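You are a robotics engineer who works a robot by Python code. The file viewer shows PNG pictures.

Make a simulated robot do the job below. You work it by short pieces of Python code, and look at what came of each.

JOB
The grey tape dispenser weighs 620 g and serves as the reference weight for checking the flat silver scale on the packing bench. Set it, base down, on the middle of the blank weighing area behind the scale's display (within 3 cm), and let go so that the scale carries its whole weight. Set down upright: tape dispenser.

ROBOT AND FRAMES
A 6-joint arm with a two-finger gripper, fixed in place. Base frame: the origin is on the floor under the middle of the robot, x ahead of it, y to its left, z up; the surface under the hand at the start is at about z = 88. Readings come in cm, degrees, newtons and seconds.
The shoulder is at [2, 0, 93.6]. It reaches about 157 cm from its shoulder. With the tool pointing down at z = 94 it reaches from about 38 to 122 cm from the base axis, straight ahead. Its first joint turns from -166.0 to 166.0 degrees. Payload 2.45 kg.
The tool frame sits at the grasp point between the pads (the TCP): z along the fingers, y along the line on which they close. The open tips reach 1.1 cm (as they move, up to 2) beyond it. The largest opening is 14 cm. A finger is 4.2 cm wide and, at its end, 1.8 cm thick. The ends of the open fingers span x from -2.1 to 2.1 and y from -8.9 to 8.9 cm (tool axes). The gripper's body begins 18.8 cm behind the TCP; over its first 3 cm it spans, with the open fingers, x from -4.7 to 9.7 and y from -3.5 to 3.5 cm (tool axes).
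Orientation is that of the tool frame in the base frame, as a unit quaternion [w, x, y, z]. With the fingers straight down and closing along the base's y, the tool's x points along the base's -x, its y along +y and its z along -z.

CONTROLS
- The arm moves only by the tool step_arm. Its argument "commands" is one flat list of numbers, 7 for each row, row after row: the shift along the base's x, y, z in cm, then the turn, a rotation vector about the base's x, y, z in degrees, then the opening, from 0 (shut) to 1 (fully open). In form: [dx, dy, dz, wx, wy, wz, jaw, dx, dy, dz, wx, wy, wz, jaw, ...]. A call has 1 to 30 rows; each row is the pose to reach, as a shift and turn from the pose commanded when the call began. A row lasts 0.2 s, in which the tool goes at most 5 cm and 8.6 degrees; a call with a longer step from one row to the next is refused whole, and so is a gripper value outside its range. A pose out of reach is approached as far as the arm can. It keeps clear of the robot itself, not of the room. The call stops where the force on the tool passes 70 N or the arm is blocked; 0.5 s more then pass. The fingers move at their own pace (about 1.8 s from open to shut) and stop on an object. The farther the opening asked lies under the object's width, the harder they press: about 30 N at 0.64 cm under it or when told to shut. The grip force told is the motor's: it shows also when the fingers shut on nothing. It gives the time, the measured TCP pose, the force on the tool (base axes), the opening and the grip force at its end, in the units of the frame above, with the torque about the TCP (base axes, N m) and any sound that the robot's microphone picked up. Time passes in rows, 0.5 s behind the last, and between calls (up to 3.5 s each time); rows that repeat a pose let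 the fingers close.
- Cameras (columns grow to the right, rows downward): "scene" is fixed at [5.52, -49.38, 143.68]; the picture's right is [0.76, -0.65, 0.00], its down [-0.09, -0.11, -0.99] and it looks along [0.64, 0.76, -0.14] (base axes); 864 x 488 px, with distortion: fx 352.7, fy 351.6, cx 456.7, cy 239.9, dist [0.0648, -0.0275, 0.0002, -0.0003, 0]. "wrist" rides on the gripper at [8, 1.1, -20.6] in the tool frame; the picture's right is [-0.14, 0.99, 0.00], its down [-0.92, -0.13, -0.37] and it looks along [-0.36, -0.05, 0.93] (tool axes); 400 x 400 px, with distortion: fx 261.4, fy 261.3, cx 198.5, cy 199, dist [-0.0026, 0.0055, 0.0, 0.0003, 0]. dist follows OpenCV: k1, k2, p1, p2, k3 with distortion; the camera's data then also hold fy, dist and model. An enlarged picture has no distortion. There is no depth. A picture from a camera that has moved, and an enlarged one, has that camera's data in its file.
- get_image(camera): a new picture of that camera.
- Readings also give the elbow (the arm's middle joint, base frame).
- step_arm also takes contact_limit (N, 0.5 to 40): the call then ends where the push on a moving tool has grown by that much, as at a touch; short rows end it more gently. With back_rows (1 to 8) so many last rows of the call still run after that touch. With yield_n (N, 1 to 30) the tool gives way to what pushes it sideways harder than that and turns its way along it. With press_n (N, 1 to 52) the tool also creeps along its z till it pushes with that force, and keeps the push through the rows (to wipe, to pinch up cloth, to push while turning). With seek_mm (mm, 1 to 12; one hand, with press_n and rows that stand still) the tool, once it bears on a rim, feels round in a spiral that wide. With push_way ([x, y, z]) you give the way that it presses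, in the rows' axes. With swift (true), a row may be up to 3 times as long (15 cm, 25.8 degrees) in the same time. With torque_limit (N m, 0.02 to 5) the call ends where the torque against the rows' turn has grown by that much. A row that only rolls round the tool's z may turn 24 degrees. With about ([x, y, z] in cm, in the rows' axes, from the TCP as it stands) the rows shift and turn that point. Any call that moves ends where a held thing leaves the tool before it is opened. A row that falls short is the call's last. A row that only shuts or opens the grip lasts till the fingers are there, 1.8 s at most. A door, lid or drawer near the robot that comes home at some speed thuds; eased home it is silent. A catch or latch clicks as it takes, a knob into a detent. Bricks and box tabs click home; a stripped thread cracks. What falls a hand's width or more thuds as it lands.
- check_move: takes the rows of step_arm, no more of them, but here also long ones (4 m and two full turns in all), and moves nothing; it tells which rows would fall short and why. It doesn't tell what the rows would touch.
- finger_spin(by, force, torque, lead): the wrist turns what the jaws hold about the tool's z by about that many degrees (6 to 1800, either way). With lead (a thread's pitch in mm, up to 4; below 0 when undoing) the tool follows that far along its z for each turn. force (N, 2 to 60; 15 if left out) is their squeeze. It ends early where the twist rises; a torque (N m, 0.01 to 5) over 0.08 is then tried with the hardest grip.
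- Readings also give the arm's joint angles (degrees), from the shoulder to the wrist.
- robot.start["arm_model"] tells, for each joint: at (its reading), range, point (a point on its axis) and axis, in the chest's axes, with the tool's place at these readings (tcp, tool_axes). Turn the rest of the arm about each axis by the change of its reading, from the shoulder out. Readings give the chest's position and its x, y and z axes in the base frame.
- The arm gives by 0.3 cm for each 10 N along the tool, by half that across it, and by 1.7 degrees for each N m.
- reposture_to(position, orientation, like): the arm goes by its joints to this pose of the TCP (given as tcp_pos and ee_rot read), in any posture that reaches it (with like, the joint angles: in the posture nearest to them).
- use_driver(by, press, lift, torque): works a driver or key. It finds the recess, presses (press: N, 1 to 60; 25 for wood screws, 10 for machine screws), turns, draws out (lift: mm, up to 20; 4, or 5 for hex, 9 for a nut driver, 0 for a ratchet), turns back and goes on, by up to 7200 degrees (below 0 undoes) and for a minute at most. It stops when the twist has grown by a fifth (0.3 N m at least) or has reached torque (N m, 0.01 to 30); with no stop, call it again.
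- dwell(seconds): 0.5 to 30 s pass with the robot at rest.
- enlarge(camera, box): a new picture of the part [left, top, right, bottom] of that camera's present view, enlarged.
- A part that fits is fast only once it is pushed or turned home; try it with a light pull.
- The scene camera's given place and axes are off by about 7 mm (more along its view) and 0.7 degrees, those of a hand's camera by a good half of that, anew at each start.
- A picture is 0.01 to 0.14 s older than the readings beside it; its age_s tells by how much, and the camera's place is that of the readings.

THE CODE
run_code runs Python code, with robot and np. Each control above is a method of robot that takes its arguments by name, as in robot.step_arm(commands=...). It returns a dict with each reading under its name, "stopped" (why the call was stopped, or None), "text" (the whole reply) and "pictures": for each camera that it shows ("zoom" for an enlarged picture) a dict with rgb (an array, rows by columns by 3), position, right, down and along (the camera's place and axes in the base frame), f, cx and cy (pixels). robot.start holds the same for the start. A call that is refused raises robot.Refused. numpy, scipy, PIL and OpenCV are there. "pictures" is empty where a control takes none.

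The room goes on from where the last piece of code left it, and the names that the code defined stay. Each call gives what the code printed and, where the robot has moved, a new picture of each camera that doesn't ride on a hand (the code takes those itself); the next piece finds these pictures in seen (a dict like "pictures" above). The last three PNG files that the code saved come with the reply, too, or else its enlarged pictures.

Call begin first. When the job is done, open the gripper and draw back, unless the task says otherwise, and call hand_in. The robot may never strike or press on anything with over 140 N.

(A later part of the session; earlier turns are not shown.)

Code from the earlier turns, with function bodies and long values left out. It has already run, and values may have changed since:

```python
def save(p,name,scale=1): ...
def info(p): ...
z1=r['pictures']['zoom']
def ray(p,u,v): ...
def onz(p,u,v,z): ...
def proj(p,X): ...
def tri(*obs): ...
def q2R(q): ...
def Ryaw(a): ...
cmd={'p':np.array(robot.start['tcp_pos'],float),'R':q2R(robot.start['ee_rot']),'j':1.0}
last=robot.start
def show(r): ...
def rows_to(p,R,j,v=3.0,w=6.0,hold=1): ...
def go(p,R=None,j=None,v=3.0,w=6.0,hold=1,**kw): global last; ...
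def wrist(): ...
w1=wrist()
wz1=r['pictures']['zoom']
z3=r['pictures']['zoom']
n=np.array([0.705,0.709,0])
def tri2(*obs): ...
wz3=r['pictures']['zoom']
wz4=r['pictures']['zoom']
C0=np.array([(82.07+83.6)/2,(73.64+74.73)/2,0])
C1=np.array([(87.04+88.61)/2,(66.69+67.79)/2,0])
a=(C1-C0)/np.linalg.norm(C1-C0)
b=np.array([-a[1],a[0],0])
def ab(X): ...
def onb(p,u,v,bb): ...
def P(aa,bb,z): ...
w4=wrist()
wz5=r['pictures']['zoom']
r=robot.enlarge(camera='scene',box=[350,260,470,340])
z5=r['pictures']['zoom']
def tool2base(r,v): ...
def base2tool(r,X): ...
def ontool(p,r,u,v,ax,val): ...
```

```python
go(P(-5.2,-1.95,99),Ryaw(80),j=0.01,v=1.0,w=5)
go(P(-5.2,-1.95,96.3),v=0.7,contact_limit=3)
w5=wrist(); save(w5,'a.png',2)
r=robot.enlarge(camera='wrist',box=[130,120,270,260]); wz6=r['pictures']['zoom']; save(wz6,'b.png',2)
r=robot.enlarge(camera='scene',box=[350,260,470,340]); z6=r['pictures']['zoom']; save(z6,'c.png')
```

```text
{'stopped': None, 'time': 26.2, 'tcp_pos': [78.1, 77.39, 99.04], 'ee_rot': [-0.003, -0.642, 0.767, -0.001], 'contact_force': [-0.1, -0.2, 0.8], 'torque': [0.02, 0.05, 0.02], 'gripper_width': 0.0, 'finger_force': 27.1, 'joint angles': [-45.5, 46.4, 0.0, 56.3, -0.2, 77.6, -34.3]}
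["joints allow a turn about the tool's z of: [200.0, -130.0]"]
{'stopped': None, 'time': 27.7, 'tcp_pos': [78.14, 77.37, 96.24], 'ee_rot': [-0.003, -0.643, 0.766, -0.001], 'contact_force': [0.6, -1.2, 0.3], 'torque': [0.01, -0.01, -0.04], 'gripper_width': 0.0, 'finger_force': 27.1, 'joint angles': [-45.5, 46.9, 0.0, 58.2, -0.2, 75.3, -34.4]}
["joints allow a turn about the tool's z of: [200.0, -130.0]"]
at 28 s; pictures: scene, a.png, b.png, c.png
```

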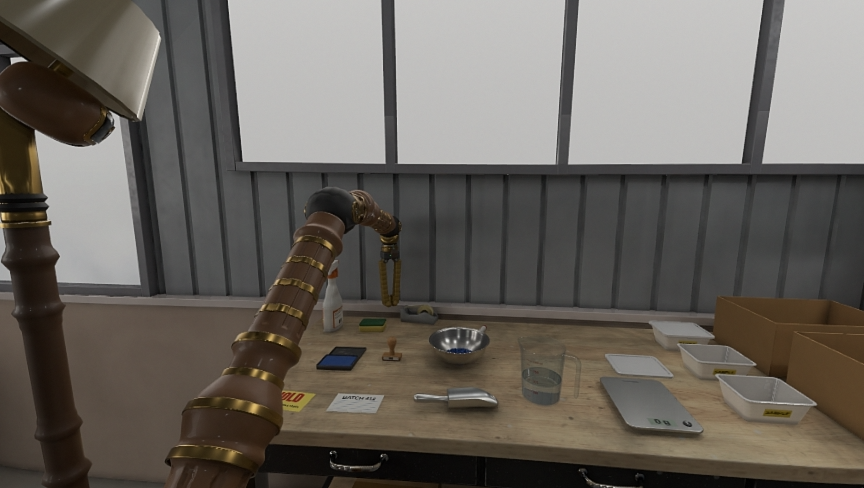

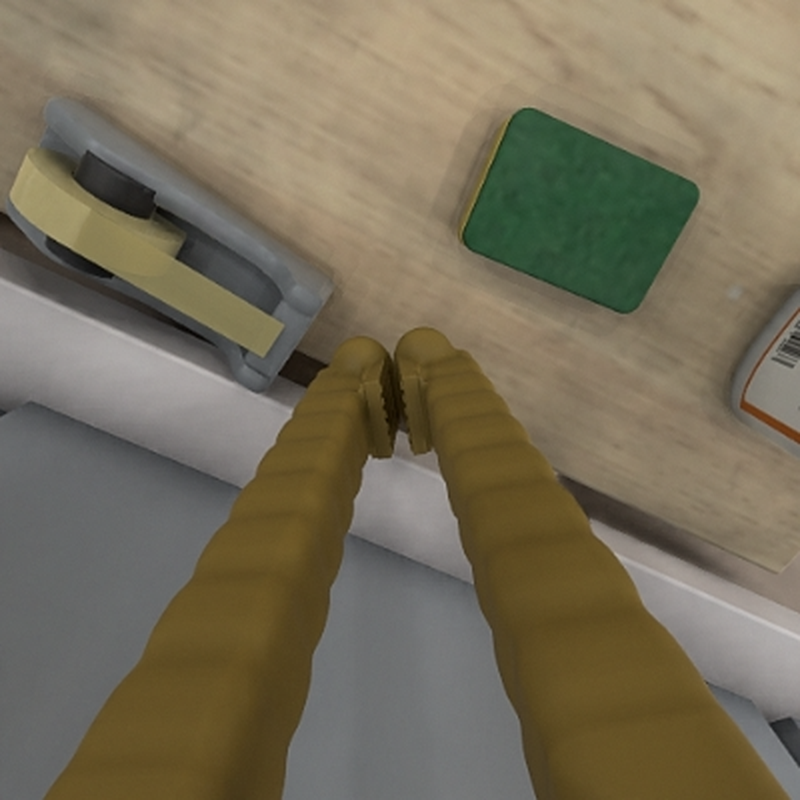

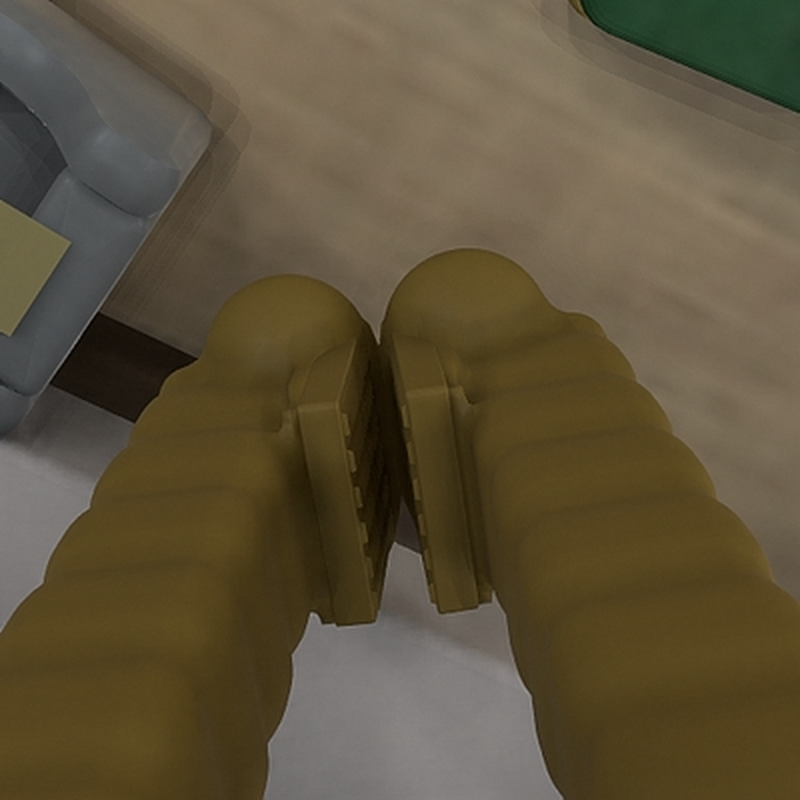

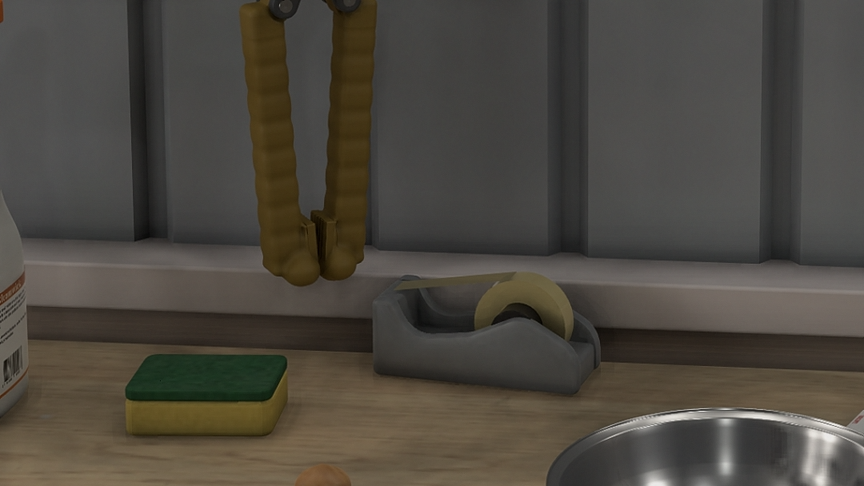

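```python
for uv in [(284,322),(264,358)]: print('tape end',ab(onz(w5,uv[0]/2,uv[1]/2,93.93)))
for uv in [(0,440),(450,610)]: print('ledge',ab(onz(wz6,uv[0]/2,uv[1]/2,93.2)))
go(P(-5.2,-1.95,91.5),v=0.25,contact_limit=3,hold=3)
w6=wrist(); save(w6,'a.png',2)
r=robot.enlarge(camera='scene',box=[350,260,470,340]); z6=r['pictures']['zoom']; save(z6,'c.png')
```

```text
tape end [  0.35  -1.05  93.93 109.9 ]
tape end [  0.2    0.92  93.93 111.87]
ledge [ -0.57   2.9   93.2  113.95]
ledge [ -8.69   0.94  93.2  113.35]
{'stopped': None, 'time': 32.5, 'tcp_pos': [78.11, 77.31, 91.5], 'ee_rot': [-0.003, -0.643, 0.766, -0.001], 'contact_force': [-0.1, 0.4, -0.3], 'torque': [-0.03, 0.01, -0.01], 'gripper_width': 0.0, 'finger_force': 26.8, 'joint angles': [-45.5, 47.8, 0.0, 61.4, -0.2, 71.1, -34.4]}
['mean force: [-0.05, -0.24, 0.13]', "joints allow a turn about the tool's z of: [200.0, -130.0]"]
at 33 s; pictures: scene, a.png, c.png
```

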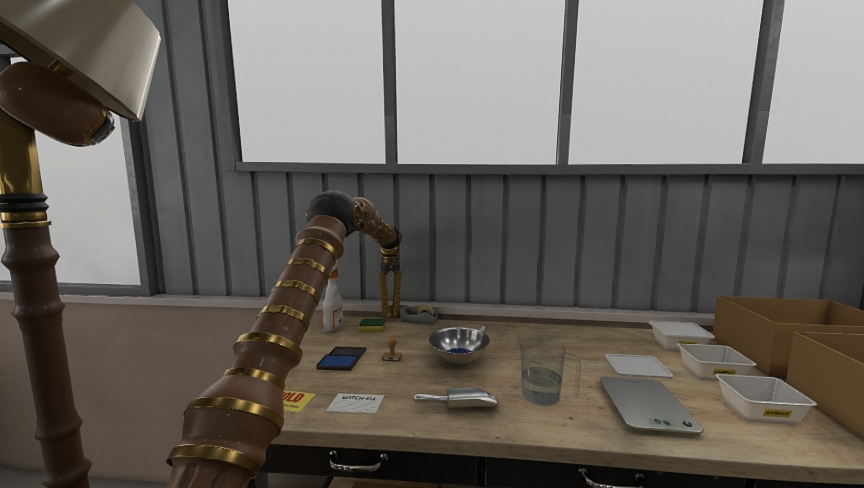

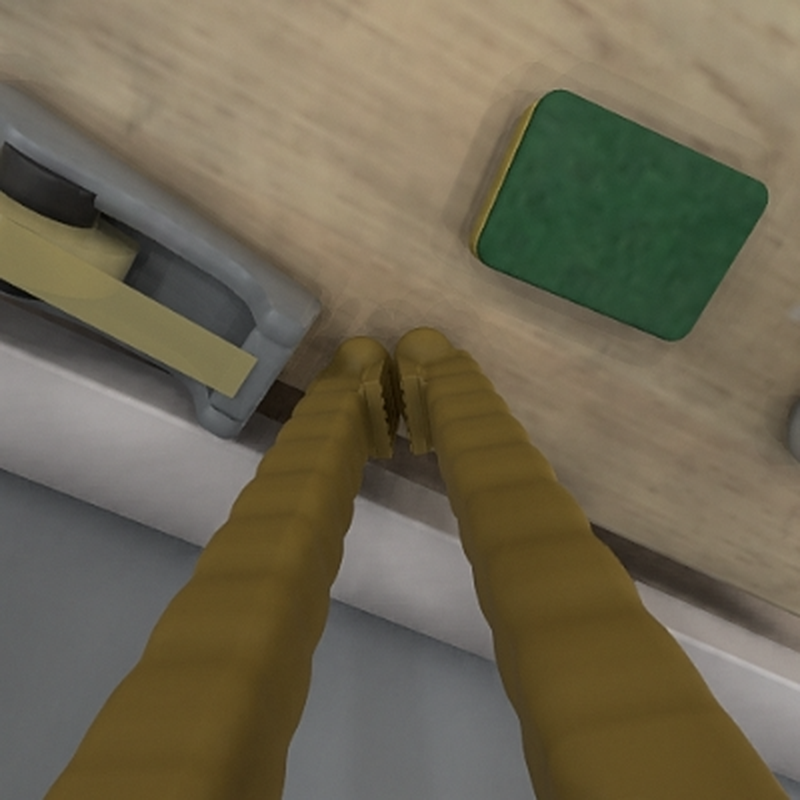

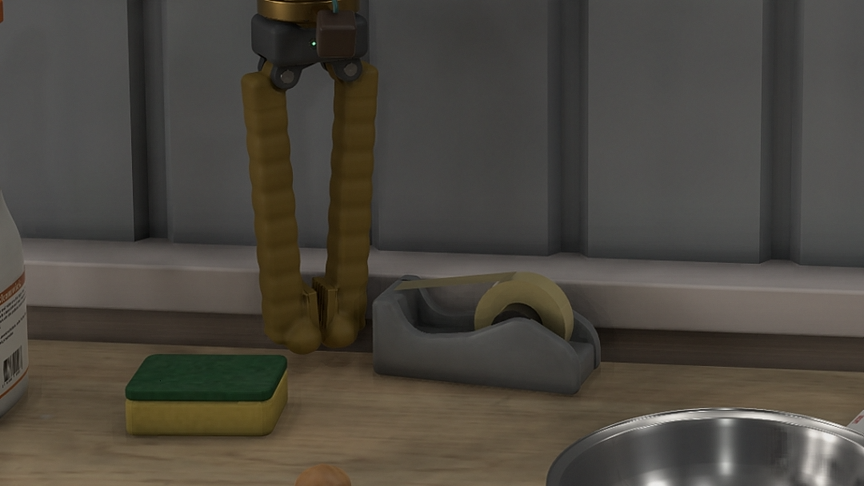

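```python
t=np.array([0.709,-0.705,0])
go(cmd['p']+t*5,v=0.25,contact_limit=12,hold=3)
w7=wrist(); save(w7,'a.png',2)
r=robot.enlarge(camera='scene',box=[370,260,490,340]); z7=r['pictures']['zoom']; save(z7,'c.png')
```

```text
{'stopped': "stopped in row 15: the force on the tool changed by as much as was asked; the commanded pose now lies on the row's line, as far along as the tool got", 'time': 36.1, 'tcp_pos': [80.37, 74.97, 91.46], 'ee_rot': [-0.001, -0.643, 0.766, -0.004], 'contact_force': [-0.8, 0.9, 0.1], 'torque': [0.0, 0.03, 0.02], 'gripper_width': 0.0, 'finger_force': 27.0, 'joint angles': [-43.9, 47.9, 0.0, 61.2, -0.5, 71.2, -36.0]}
["joints allow a turn about the tool's z of: [200.0, -130.0]", "stopped in row 15: the force on the tool changed by as much as was asked; the commanded pose now lies on the row's line, as far along as the tool got"]
at 36 s; pictures: scene, a.png, c.png
```

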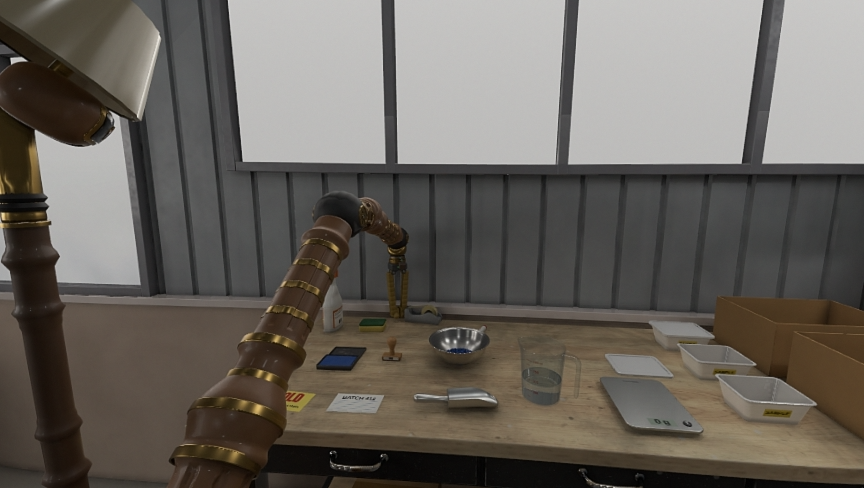

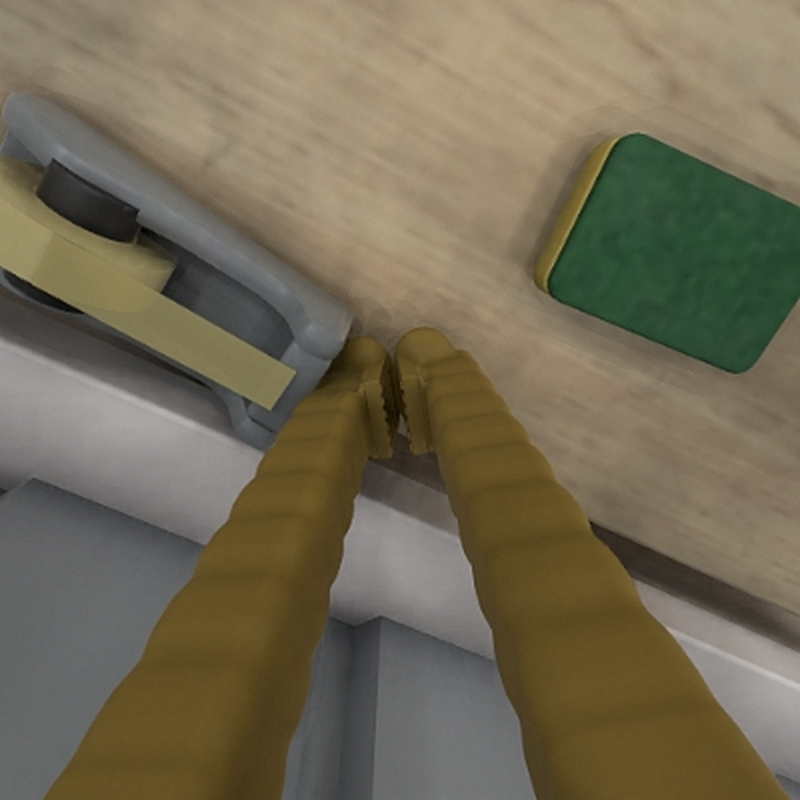

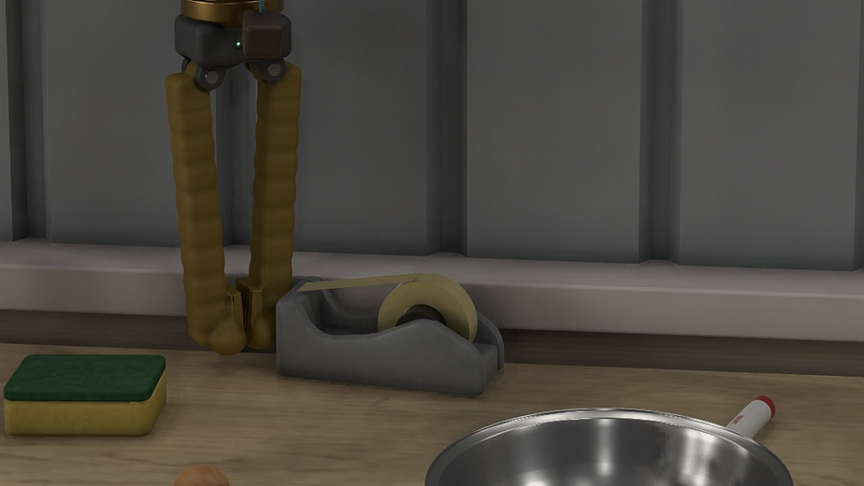

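```python
def pose_from_tape(p,e1,e2,s1=None,s2=None,sc=2):
    E=(onz(p,e1[0]/sc,e1[1]/sc,93.93)+onz(p,e2[0]/sc,e2[1]/sc,93.93))/2
    out=[E,E@n]
    if s1 is not None:
        S=(onz(p,s1[0]/sc,s1[1]/sc,95.55)+onz(p,s2[0]/sc,s2[1]/sc,95.55))/2
        d=S-E; out+=[np.degrees(np.arctan2(d[1],d[0])),np.linalg.norm(d[:2])]
    return out
print(pose_from_tape(w7,(296,372),(272,410),(53,236),(31,278)))
print(pose_from_tape(w6,(257,360),(233,398)))
for i in range(3):
    r=go(cmd['p']+t*0.6,v=0.15,contact_limit=15,hold=3)
    if r['stopped']: break
w8=wrist(); save(w8,'a.png',2)
r=robot.enlarge(camera='scene',box=[370,260,490,340]); z7=r['pictures']['zoom']; save(z7,'c.png')
```

```text
[array([84.15, 72.74, 93.93]), np.float64(110.90209077916269), np.float64(-54.399305133933076), np.float64(8.464548014705716)]
[array([82.98, 74.07, 93.93]), np.float64(111.01544201281054)]
{'stopped': None, 'time': 37.6, 'tcp_pos': [80.58, 74.68, 91.59], 'ee_rot': [-0.003, -0.643, 0.766, 0.0], 'contact_force': [-1.8, 2.6, 0.6], 'torque': [-0.03, -0.05, 0.03], 'gripper_width': 0.0, 'finger_force': 27.1, 'joint angles': [-43.5, 47.8, 0.0, 61.3, 0.0, 71.2, -36.5]}
['mean force: [-2.45, 2.12, -0.26]', "joints allow a turn about the tool's z of: [200.0, -130.0]"]
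{'stopped': None, 'time': 39.2, 'tcp_pos': [81.17, 74.22, 91.67], 'ee_rot': [-0.002, -0.643, 0.766, -0.001], 'contact_force': [-1.7, 2.0, 1.1], 'torque': [-0.07, -0.1, -0.04], 'gripper_width': 0.0, 'finger_force': 27.3, 'joint angles': [-43.2, 47.9, 0.0, 61.2, -0.1, 71.3, -36.8]}
['mean force: [-3.19, 1.88, 1.24]', "joints allow a turn about the tool's z of: [210.0, -130.0]"]
{'stopped': None, 'time': 40.8, 'tcp_pos': [81.47, 73.91, 91.58], 'ee_rot': [-0.002, -0.643, 0.766, -0.001], 'contact_force': [-2.8, 1.5, 1.3], 'torque': [-0.04, -0.11, 0.0], 'gripper_width': 0.0, 'finger_force': 27.0, 'joint angles': [-42.9, 47.8, 0.0, 61.2, -0.1, 71.2, -37.1]}
['mean force: [-2.05, 2.47, 1.33]', "joints allow a turn about the tool's z of: [210.0, -130.0]"]
at 41 s; pictures: scene, a.png, c.png
```

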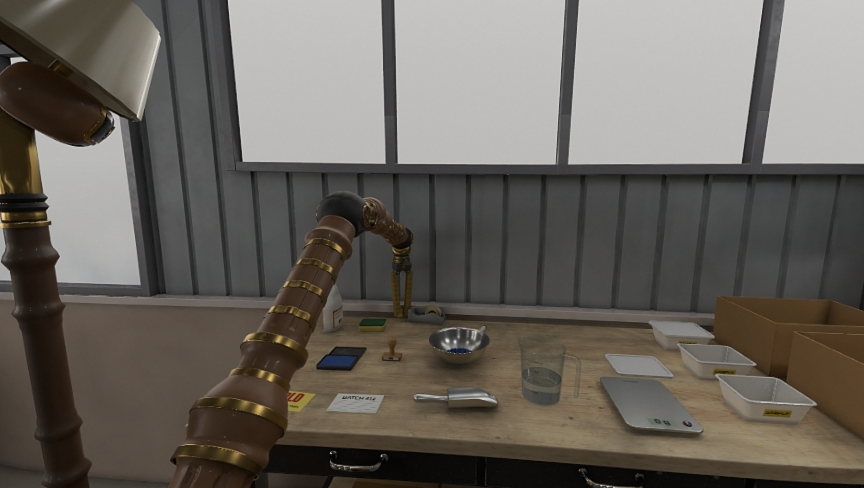

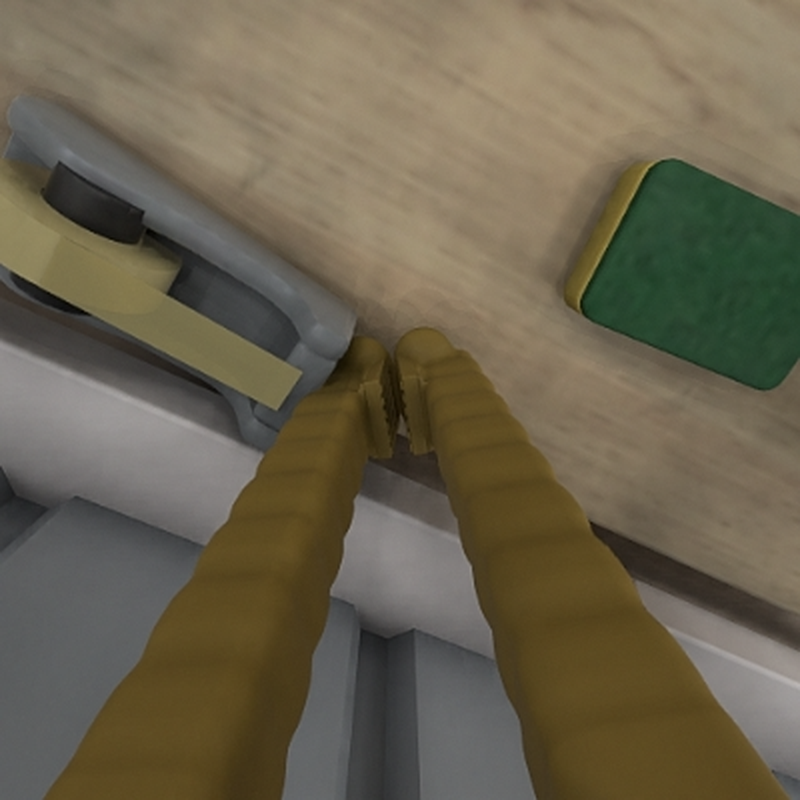

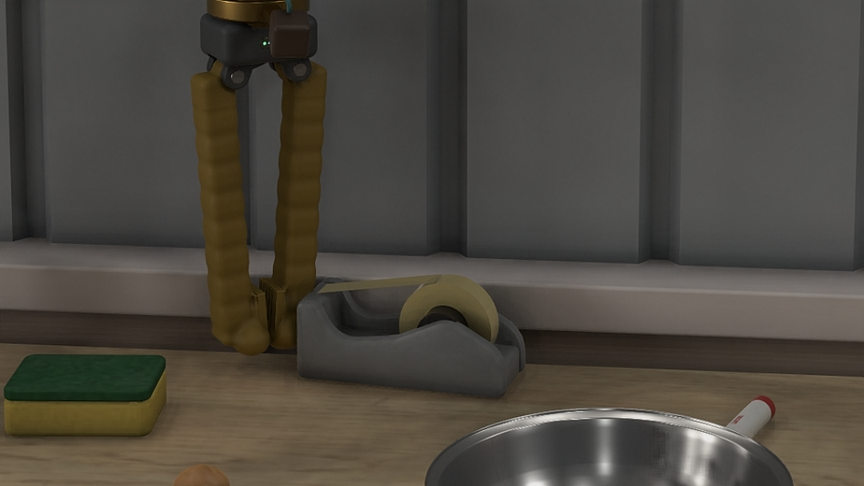

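```python
print(pose_from_tape(w8,(303,373),(278,411),(61,238),(39,280)))
go(cmd['p']-t*1.5-n*0.3,v=0.5)
go(cmd['p']+np.array([0,0,8]),v=1.5)
def W(tt,nn,z): return t*tt+n*nn+np.array([0,0,z])
print('tcp t,n',cmd['p']@t,cmd['p']@n)
go(W(3.5,102.5,99.5),Ryaw(135),v=1.5,w=6)
go(cmd['p'],j=1.0,hold=3)
w9=wrist(); save(w9,'a.png',2)
r=robot.enlarge(camera='wrist',box=[30,110,170,250]); wz9=r['pictures']['zoom']; save(wz9,'b.png',2)
r=robot.enlarge(camera='scene',box=[370,260,490,340]); z7=r['pictures']['zoom']; save(z7,'c.png')
```

```text
[array([85.04, 71.56, 93.93]), np.float64(110.69004666318168), np.float64(-54.4227837642677), np.float64(8.511184312196663)]
{'stopped': None, 'time': 42.2, 'tcp_pos': [80.35, 74.6, 91.59], 'ee_rot': [-0.003, -0.643, 0.766, 0.001], 'contact_force': [0.4, -0.9, -0.1], 'torque': [-0.03, 0.02, 0.0], 'gripper_width': 0.0, 'finger_force': 26.7, 'joint angles': [-43.6, 47.6, 0.0, 61.8, 0.1, 71.0, -36.5]}
["joints allow a turn about the tool's z of: [200.0, -130.0]"]
{'stopped': None, 'time': 43.8, 'tcp_pos': [80.25, 74.59, 99.52], 'ee_rot': [-0.002, -0.643, 0.766, 0.001], 'contact_force': [0.6, -1.0, -0.3], 'torque': [0.0, 0.0, -0.03], 'gripper_width': 0.0, 'finger_force': 26.8, 'joint angles': [-43.6, 45.9, 0.0, 56.7, 0.1, 77.8, -36.4]}
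["joints allow a turn about the tool's z of: [200.0, -130.0]"]
tcp t,n 4.428391799999988 109.51466819999999
{'stopped': None, 'time': 46.2, 'tcp_pos': [74.76, 70.31, 99.63], 'ee_rot': [0.001, 0.924, -0.383, -0.003], 'contact_force': [-0.4, -0.3, 0.8], 'torque': [0.04, -0.04, 0.0], 'gripper_width': 0.0, 'finger_force': 26.8, 'joint angles': [-43.9, 38.9, 0.0, 70.1, 0.2, 71.3, -91.2]}
["joints allow a turn about the tool's z of: [260.0, -80.0]"]
{'stopped': None, 'time': 48.9, 'tcp_pos': [74.69, 70.27, 99.46], 'ee_rot': [0.003, 0.924, -0.383, -0.003], 'contact_force': [-0.4, 0.4, -0.1], 'torque': [0.03, -0.02, 0.0], 'gripper_width': 13.98, 'finger_force': 0.2, 'joint angles': [-44.0, 39.0, 0.0, 70.1, 0.2, 71.3, -91.2]}
['mean force: [-0.02, 0.06, -0.01]', "joints allow a turn about the tool's z of: [260.0, -80.0]"]
at 49 s; pictures: scene, a.png, b.png, c.png
```

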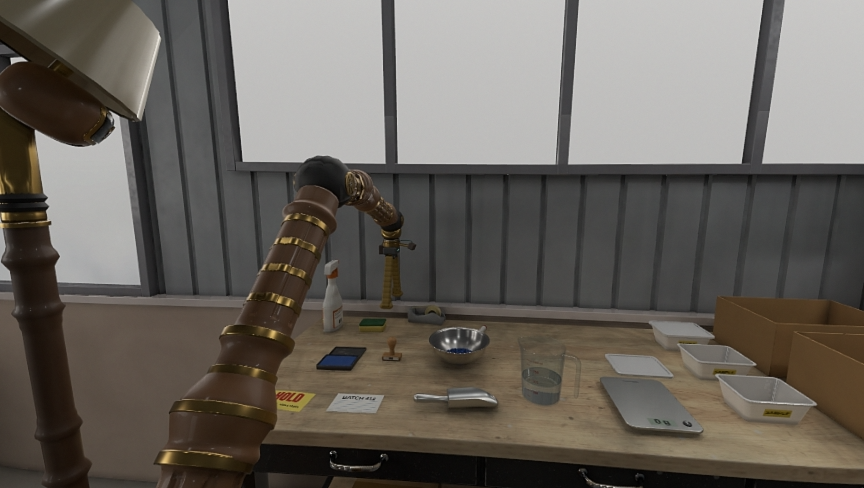

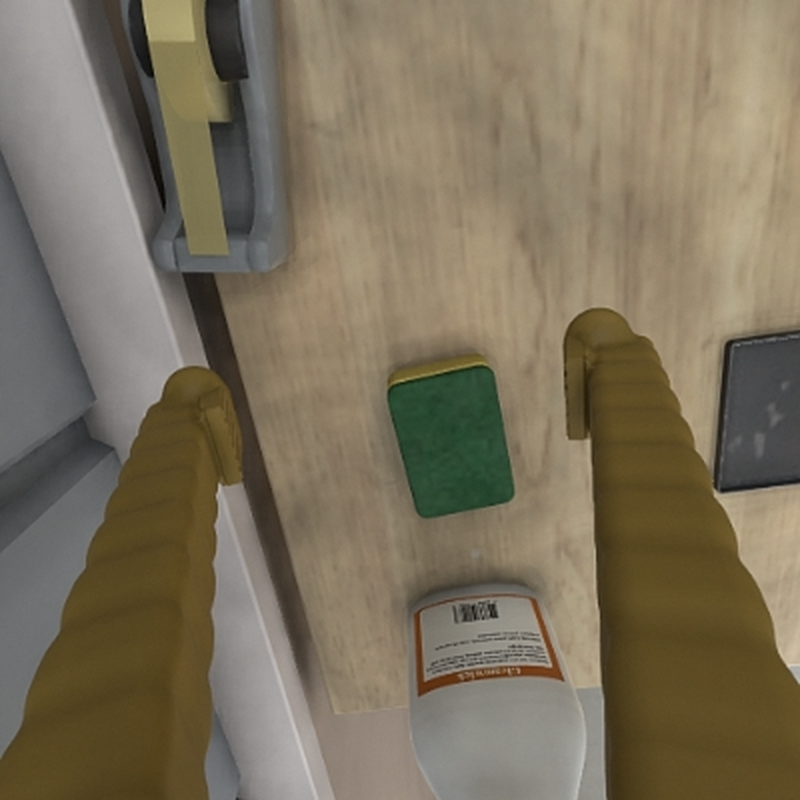

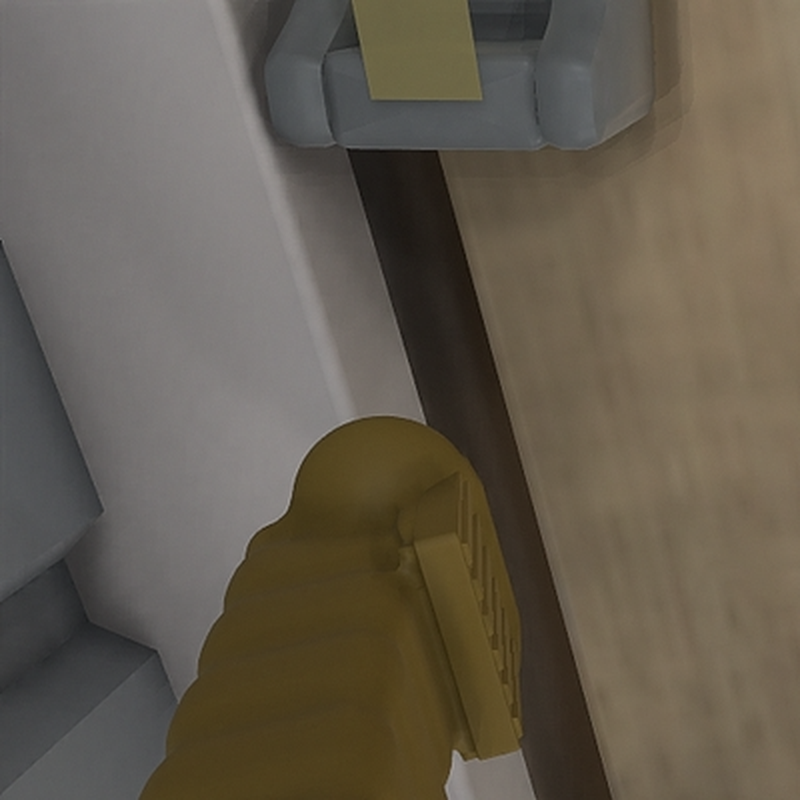

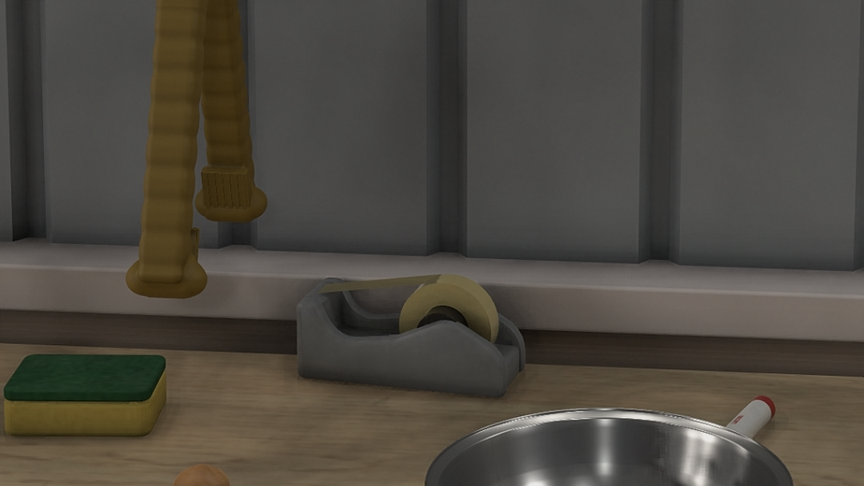

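```python
def tn(X): return np.array([X@t,X@n,X[2]])
print('tip',ontool(wz9,last,385/2,512/2,0,1.45), ontool(w9,last,598/2,340/2,0,1.45))
for uv in [(250,545),(222,600),(197,675),(165,755)]: print(uv,ontool(wz9,last,uv[0]/2,uv[1]/2,0,1.4))
for uv in [(650,340),(667,375),(682,415),(697,455)]: print(uv,ontool(w9,last,uv[0]/2,uv[1]/2,0,1.4))
for uv in [(222,0),(352,415)]: print('ledge',tn(onz(wz9,uv[0]/2,uv[1]/2,93.2)))
for uv in [(347,152),(425,425)]: print('ledge low',tn(onz(wz9,uv[0]/2,uv[1]/2,90.6)))
for uv in [(272,135),(595,140),(372,99),(483,99)]: print('cutter',tn(onz(wz9,uv[0]/2,uv[1]/2,93.7)))
for uv in [(388,385),(495,368)]: print('sponge',tn(onz(w9,uv[0]/2,uv[1]/2,91)))
print('marker',tn(tri((w1,191/2,358/2),(z3,697,275))[0]))
print('bowl rim', tn(onz(w1,170/2,331/2,95)))
print(tn(np.array(last['tcp_pos'])))
```

```text
tip [ 1.45 -8.11 -1.22] [ 1.45  8.35 -0.2 ]
(250, 545) [ 1.4  -9.85 -1.75]
(222, 600) [ 1.4  -9.33 -3.69]
(197, 675) [ 1.4  -8.57 -5.88]
(165, 755) [ 1.4  -7.99 -7.73]
(650, 340) [ 1.4  10.13 -0.88]
(667, 375) [ 1.4   9.01 -4.64]
(682, 415) [ 1.4   8.02 -7.61]
(697, 455) [ 1.4   7.3  -9.77]
ledge [ 11.92 114.12  93.2 ]
ledge [  4.38 114.06  93.2 ]
ledge low [  8.91 113.82  90.6 ]
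ledge low [  3.26 113.82  90.6 ]
cutter [  9.65 113.74  93.7 ]
cutter [  8.8  108.22  93.7 ]
cutter [ 10.   111.86  93.7 ]
cutter [  9.74 109.97  93.7 ]
sponge [  0.9  103.37  91.  ]
sponge [ 1.08 96.98 91.  ]
marker [37.12 92.08 92.95]
bowl rim [34.35 88.05 95.  ]
[  3.41 102.48  99.46]
at 49 s; pictures: none, as the robot has not moved
```

```python
go(W(5.3,103.35,96),v=1.0,contact_limit=3)
r=go(W(5.3,103.35,91.0),v=0.25,contact_limit=3,hold=3)
if not r['stopped']:
    r=go(W(10.3,103.35,91.0),v=0.2,contact_limit=15,hold=3)
w10=wrist(); save(w10,'a.png',2)
r=robot.enlarge(camera='scene',box=[380,260,500,340]); z7=r['pictures']['zoom']; save(z7,'c.png')
```

```text
{'stopped': None, 'time': 51.0, 'tcp_pos': [76.57, 69.53, 96.08], 'ee_rot': [0.003, 0.924, -0.383, -0.003], 'contact_force': [-0.5, 0.1, 1.0], 'torque': [0.04, -0.01, 0.01], 'gripper_width': 13.98, 'finger_force': 0.1, 'joint angles': [-43.0, 40.6, 0.0, 70.7, 0.2, 69.1, -92.3]}
["joints allow a turn about the tool's z of: [260.0, -80.0]"]
{'stopped': None, 'time': 55.8, 'tcp_pos': [76.52, 69.62, 91.26], 'ee_rot': [0.003, 0.924, -0.383, -0.003], 'contact_force': [-0.8, 0.5, 0.8], 'torque': [-0.03, -0.02, -0.02], 'gripper_width': 13.98, 'finger_force': 0.1, 'joint angles': [-43.0, 42.0, 0.0, 73.3, 0.2, 65.0, -92.3]}
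['mean force: [-0.13, 0.09, 0.19]', "joints allow a turn about the tool's z of: [260.0, -80.0]"]
{'stopped': None, 'time': 61.6, 'tcp_pos': [80.08, 66.25, 91.09], 'ee_rot': [0.001, 0.926, -0.377, -0.002], 'contact_force': [-4.9, 2.5, 1.5], 'torque': [0.03, -0.09, 0.29], 'gripper_width': 13.98, 'finger_force': 0.0, 'joint angles': [-40.3, 42.3, 0.0, 72.8, 0.2, 65.1, -95.4]}
['mean force: [-3.63, 2.71, 1.36]', "joints allow a turn about the tool's z of: [260.0, -70.0]"]
at 62 s; pictures: scene, a.png, c.png
```

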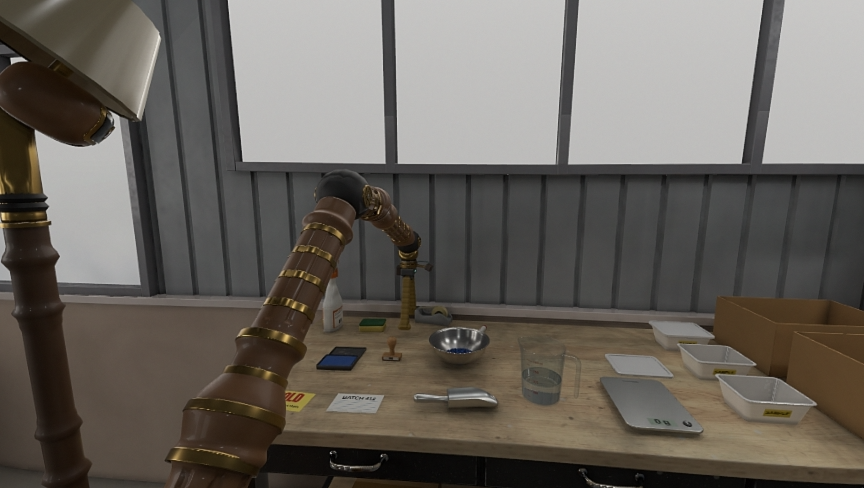

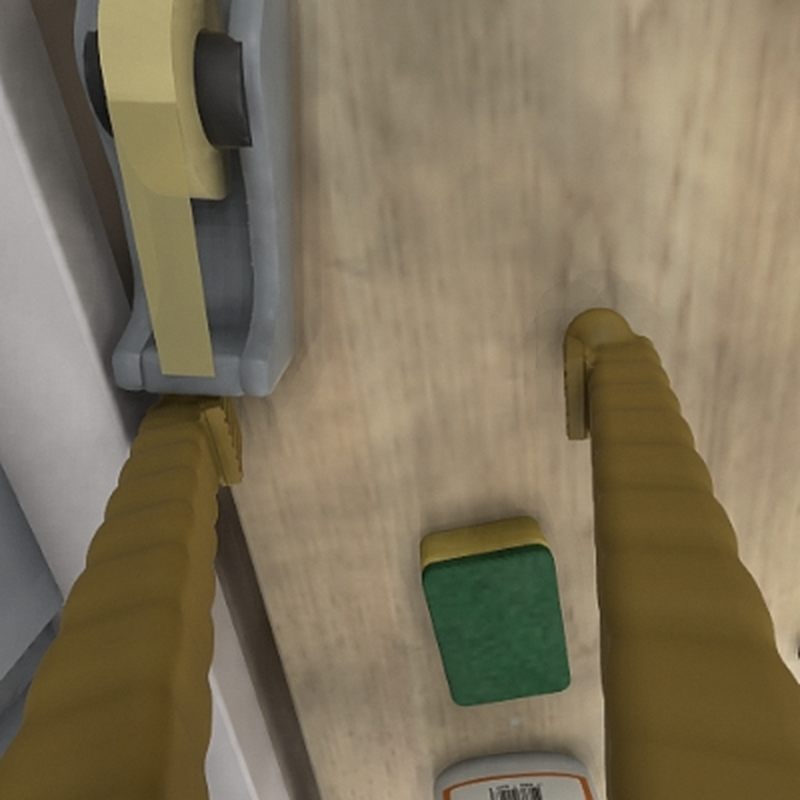

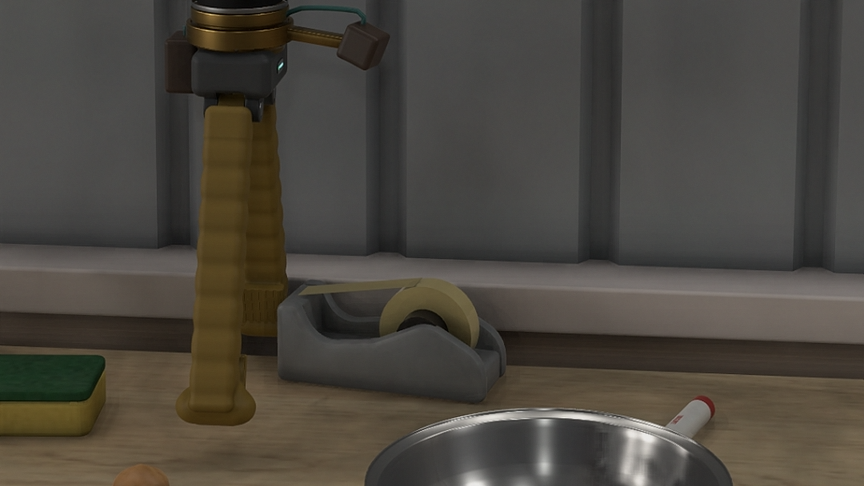

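```python
print(pose_from_tape(w10,(214,376),(161,374),(173,102),(109,99)))
r=go(W(15.3,103.35,91.0),v=0.2,contact_limit=15,hold=3)
w11=wrist(); save(w11,'a.png',2)
r=robot.enlarge(camera='scene',box=[390,260,510,340]); z7=r['pictures']['zoom']; save(z7,'c.png')
```

```text
[array([87.14, 69.42, 93.93]), np.float64(110.65370598335028), np.float64(-56.35944788785718), np.float64(8.451377722406654)]
{'stopped': None, 'time': 67.4, 'tcp_pos': [83.72, 62.79, 91.1], 'ee_rot': [0.002, 0.926, -0.378, -0.002], 'contact_force': [-2.5, 2.5, 1.9], 'torque': [0.03, -0.1, 0.28], 'gripper_width': 13.98, 'finger_force': 0.0, 'joint angles': [-37.5, 42.8, 0.0, 71.8, 0.1, 65.6, -98.2]}
['mean force: [-2.55, 2.56, 1.11]', "joints allow a turn about the tool's z of: [270.0, -70.0]"]
at 67 s; pictures: scene, a.png, c.png
```

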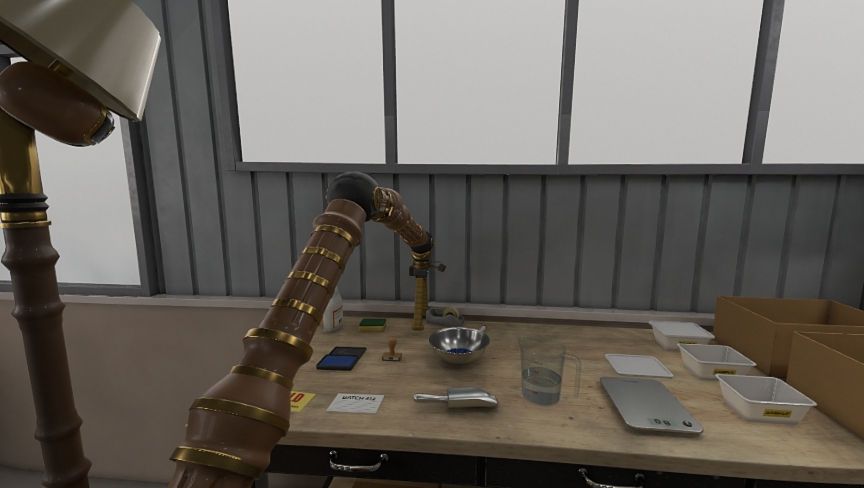

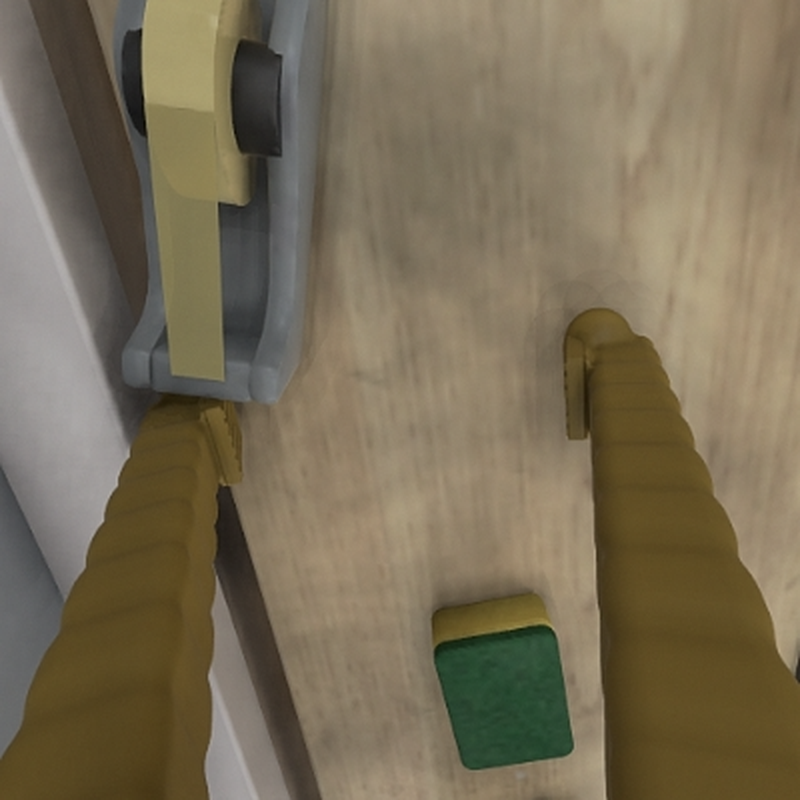

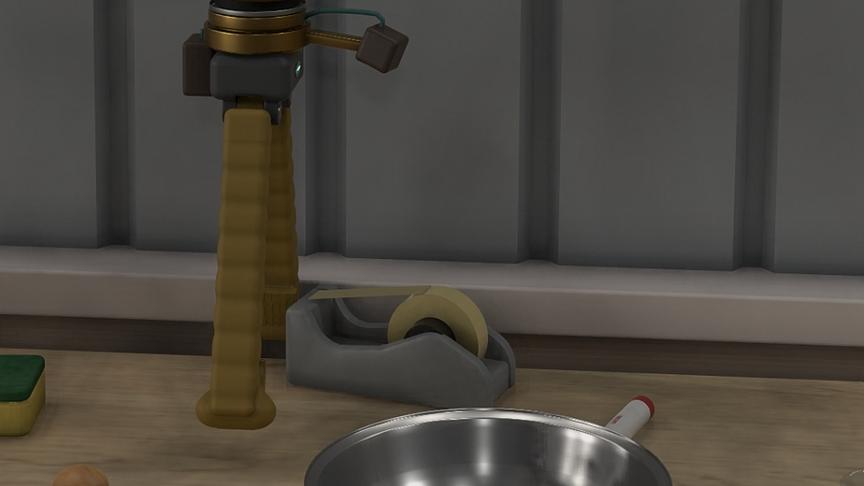

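```python
print(pose_from_tape(w11,(225,380),(171,375),(215,109),(151,105)))
r=go(W(18.8,103.3,91.0),v=0.2,contact_limit=15,hold=1)
if not r['stopped']: r=go(W(21.8,103.25,91.0),v=0.2,contact_limit=15,hold=3)
w12=wrist(); save(w12,'a.png',2)
r=robot.enlarge(camera='scene',box=[400,270,520,350]); z7=r['pictures']['zoom']; save(z7,'c.png')
```

```text
[array([90.44, 65.62, 93.93]), np.float64(110.28709905832284), np.float64(-61.356293059531254), np.float64(8.45295402534029)]
{'stopped': None, 'time': 71.5, 'tcp_pos': [86.15, 60.12, 91.12], 'ee_rot': [0.002, 0.925, -0.38, -0.001], 'contact_force': [-2.2, 3.2, 1.6], 'torque': [0.03, -0.19, 0.2], 'gripper_width': 13.98, 'finger_force': 0.1, 'joint angles': [-35.6, 43.2, 0.0, 71.0, 0.0, 66.1, -99.9]}
["joints allow a turn about the tool's z of: [270.0, -70.0]"]
{'stopped': None, 'time': 75.2, 'tcp_pos': [88.21, 58.01, 91.13], 'ee_rot': [0.002, 0.925, -0.38, -0.001], 'contact_force': [-3.0, 3.5, 0.7], 'torque': [-0.06, -0.08, 0.25], 'gripper_width': 13.98, 'finger_force': 0.1, 'joint angles': [-33.9, 43.6, 0.0, 70.2, 0.0, 66.5, -101.6]}
['mean force: [-2.23, 3.14, 1.15]', "joints allow a turn about the tool's z of: [270.0, -70.0]"]
at 75 s; pictures: scene, a.png, c.png
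```

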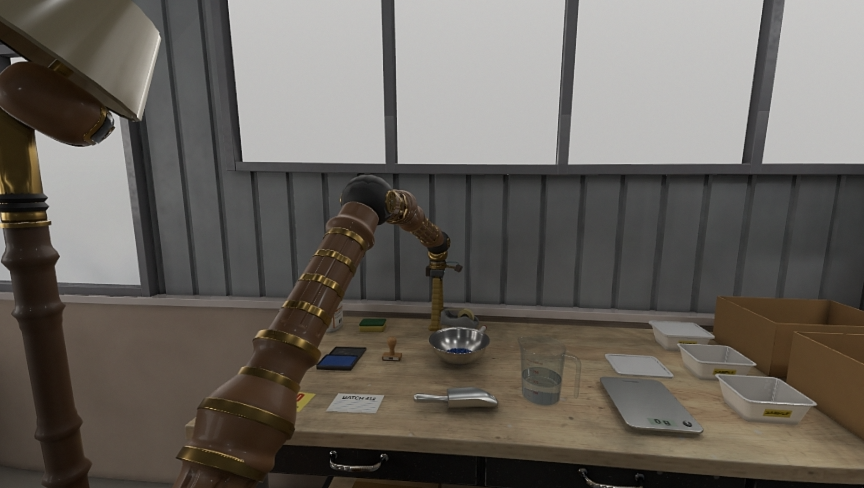

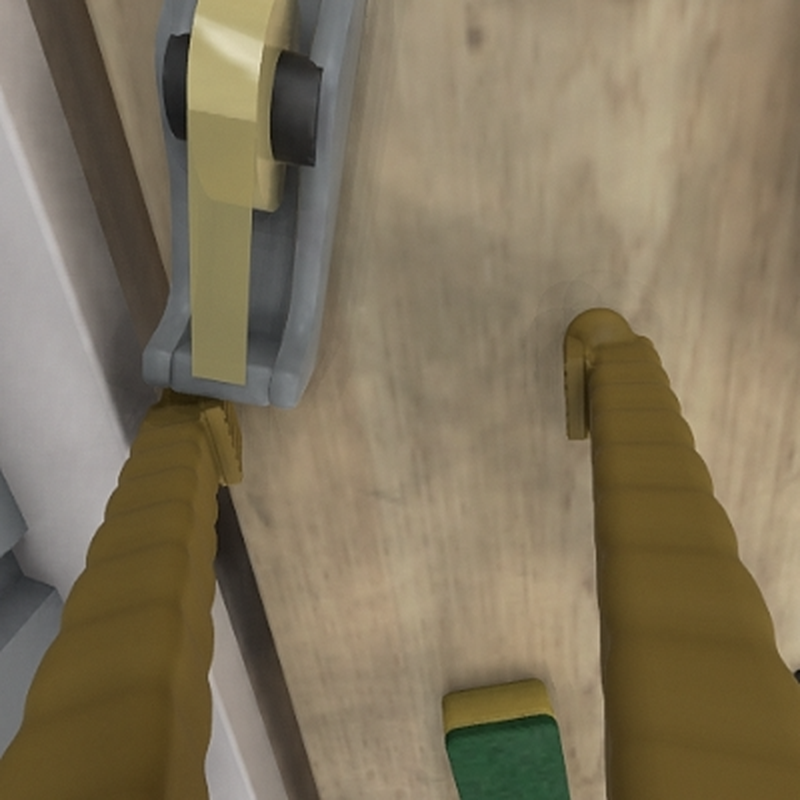

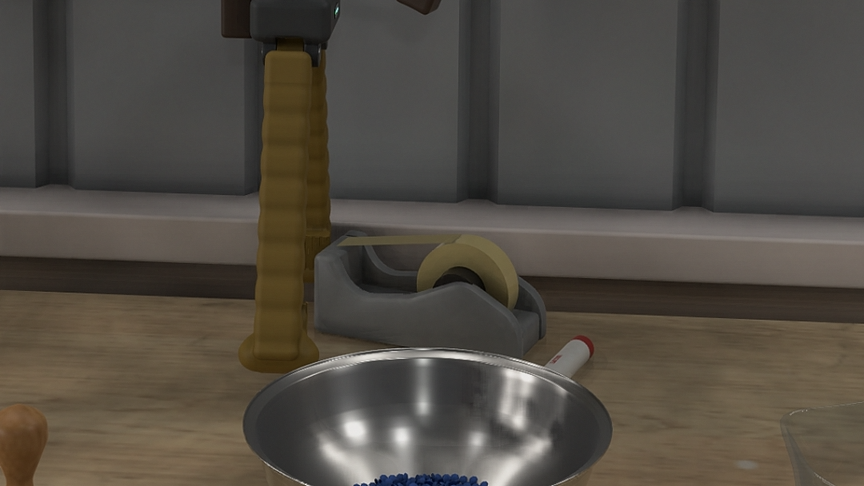

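```python
o=pose_from_tape(w12,(246,384),(193,376),(255,120),(191,112)); print(o,tn(o[0]))
th=np.radians(-o[2]-44.84)
print('finger corner n',o[1]+6.7*np.cos(th)-5.3*np.sin(th), np.degrees(th))
print('ledge',tn(onz(w12,20/2,170/2,93.2)),tn(onz(w12,30/2,0/2,90.6)))
```

```text
[array([94.39, 60.47, 93.93]), np.float64(109.4173425921191), np.float64(-63.47117735457744), np.float64(8.419166109266007)] [ 24.29 109.42  93.93]
finger corner n 114.07300970543143 18.63117735457744
ledge [ 31.96 114.27  93.2 ] [ 37.16 113.56  90.6 ]
at 75 s; pictures: none, as the robot has not moved
```

```python
r=go(W(27.8,102.6,91.0),Ryaw(133),v=0.23,contact_limit=15,hold=2)
w13=wrist(); save(w13,'a.png',2)
r=robot.enlarge(camera='scene',box=[410,270,530,350]); z7=r['pictures']['zoom']; save(z7,'c.png')
```

```text
{'stopped': None, 'time': 81.3, 'tcp_pos': [91.82, 53.21, 91.07], 'ee_rot': [0.004, 0.919, -0.395, -0.001], 'contact_force': [-2.7, 2.0, 2.5], 'torque': [-0.02, -0.15, 0.22], 'gripper_width': 13.98, 'finger_force': 0.1, 'joint angles': [-30.7, 44.2, 0.0, 69.0, -0.2, 67.2, -102.7]}
['mean force: [-2.25, 3.76, 1.43]', "joints allow a turn about the tool's z of: [270.0, -70.0]"]
at 81 s; pictures: scene, a.png, c.png
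```

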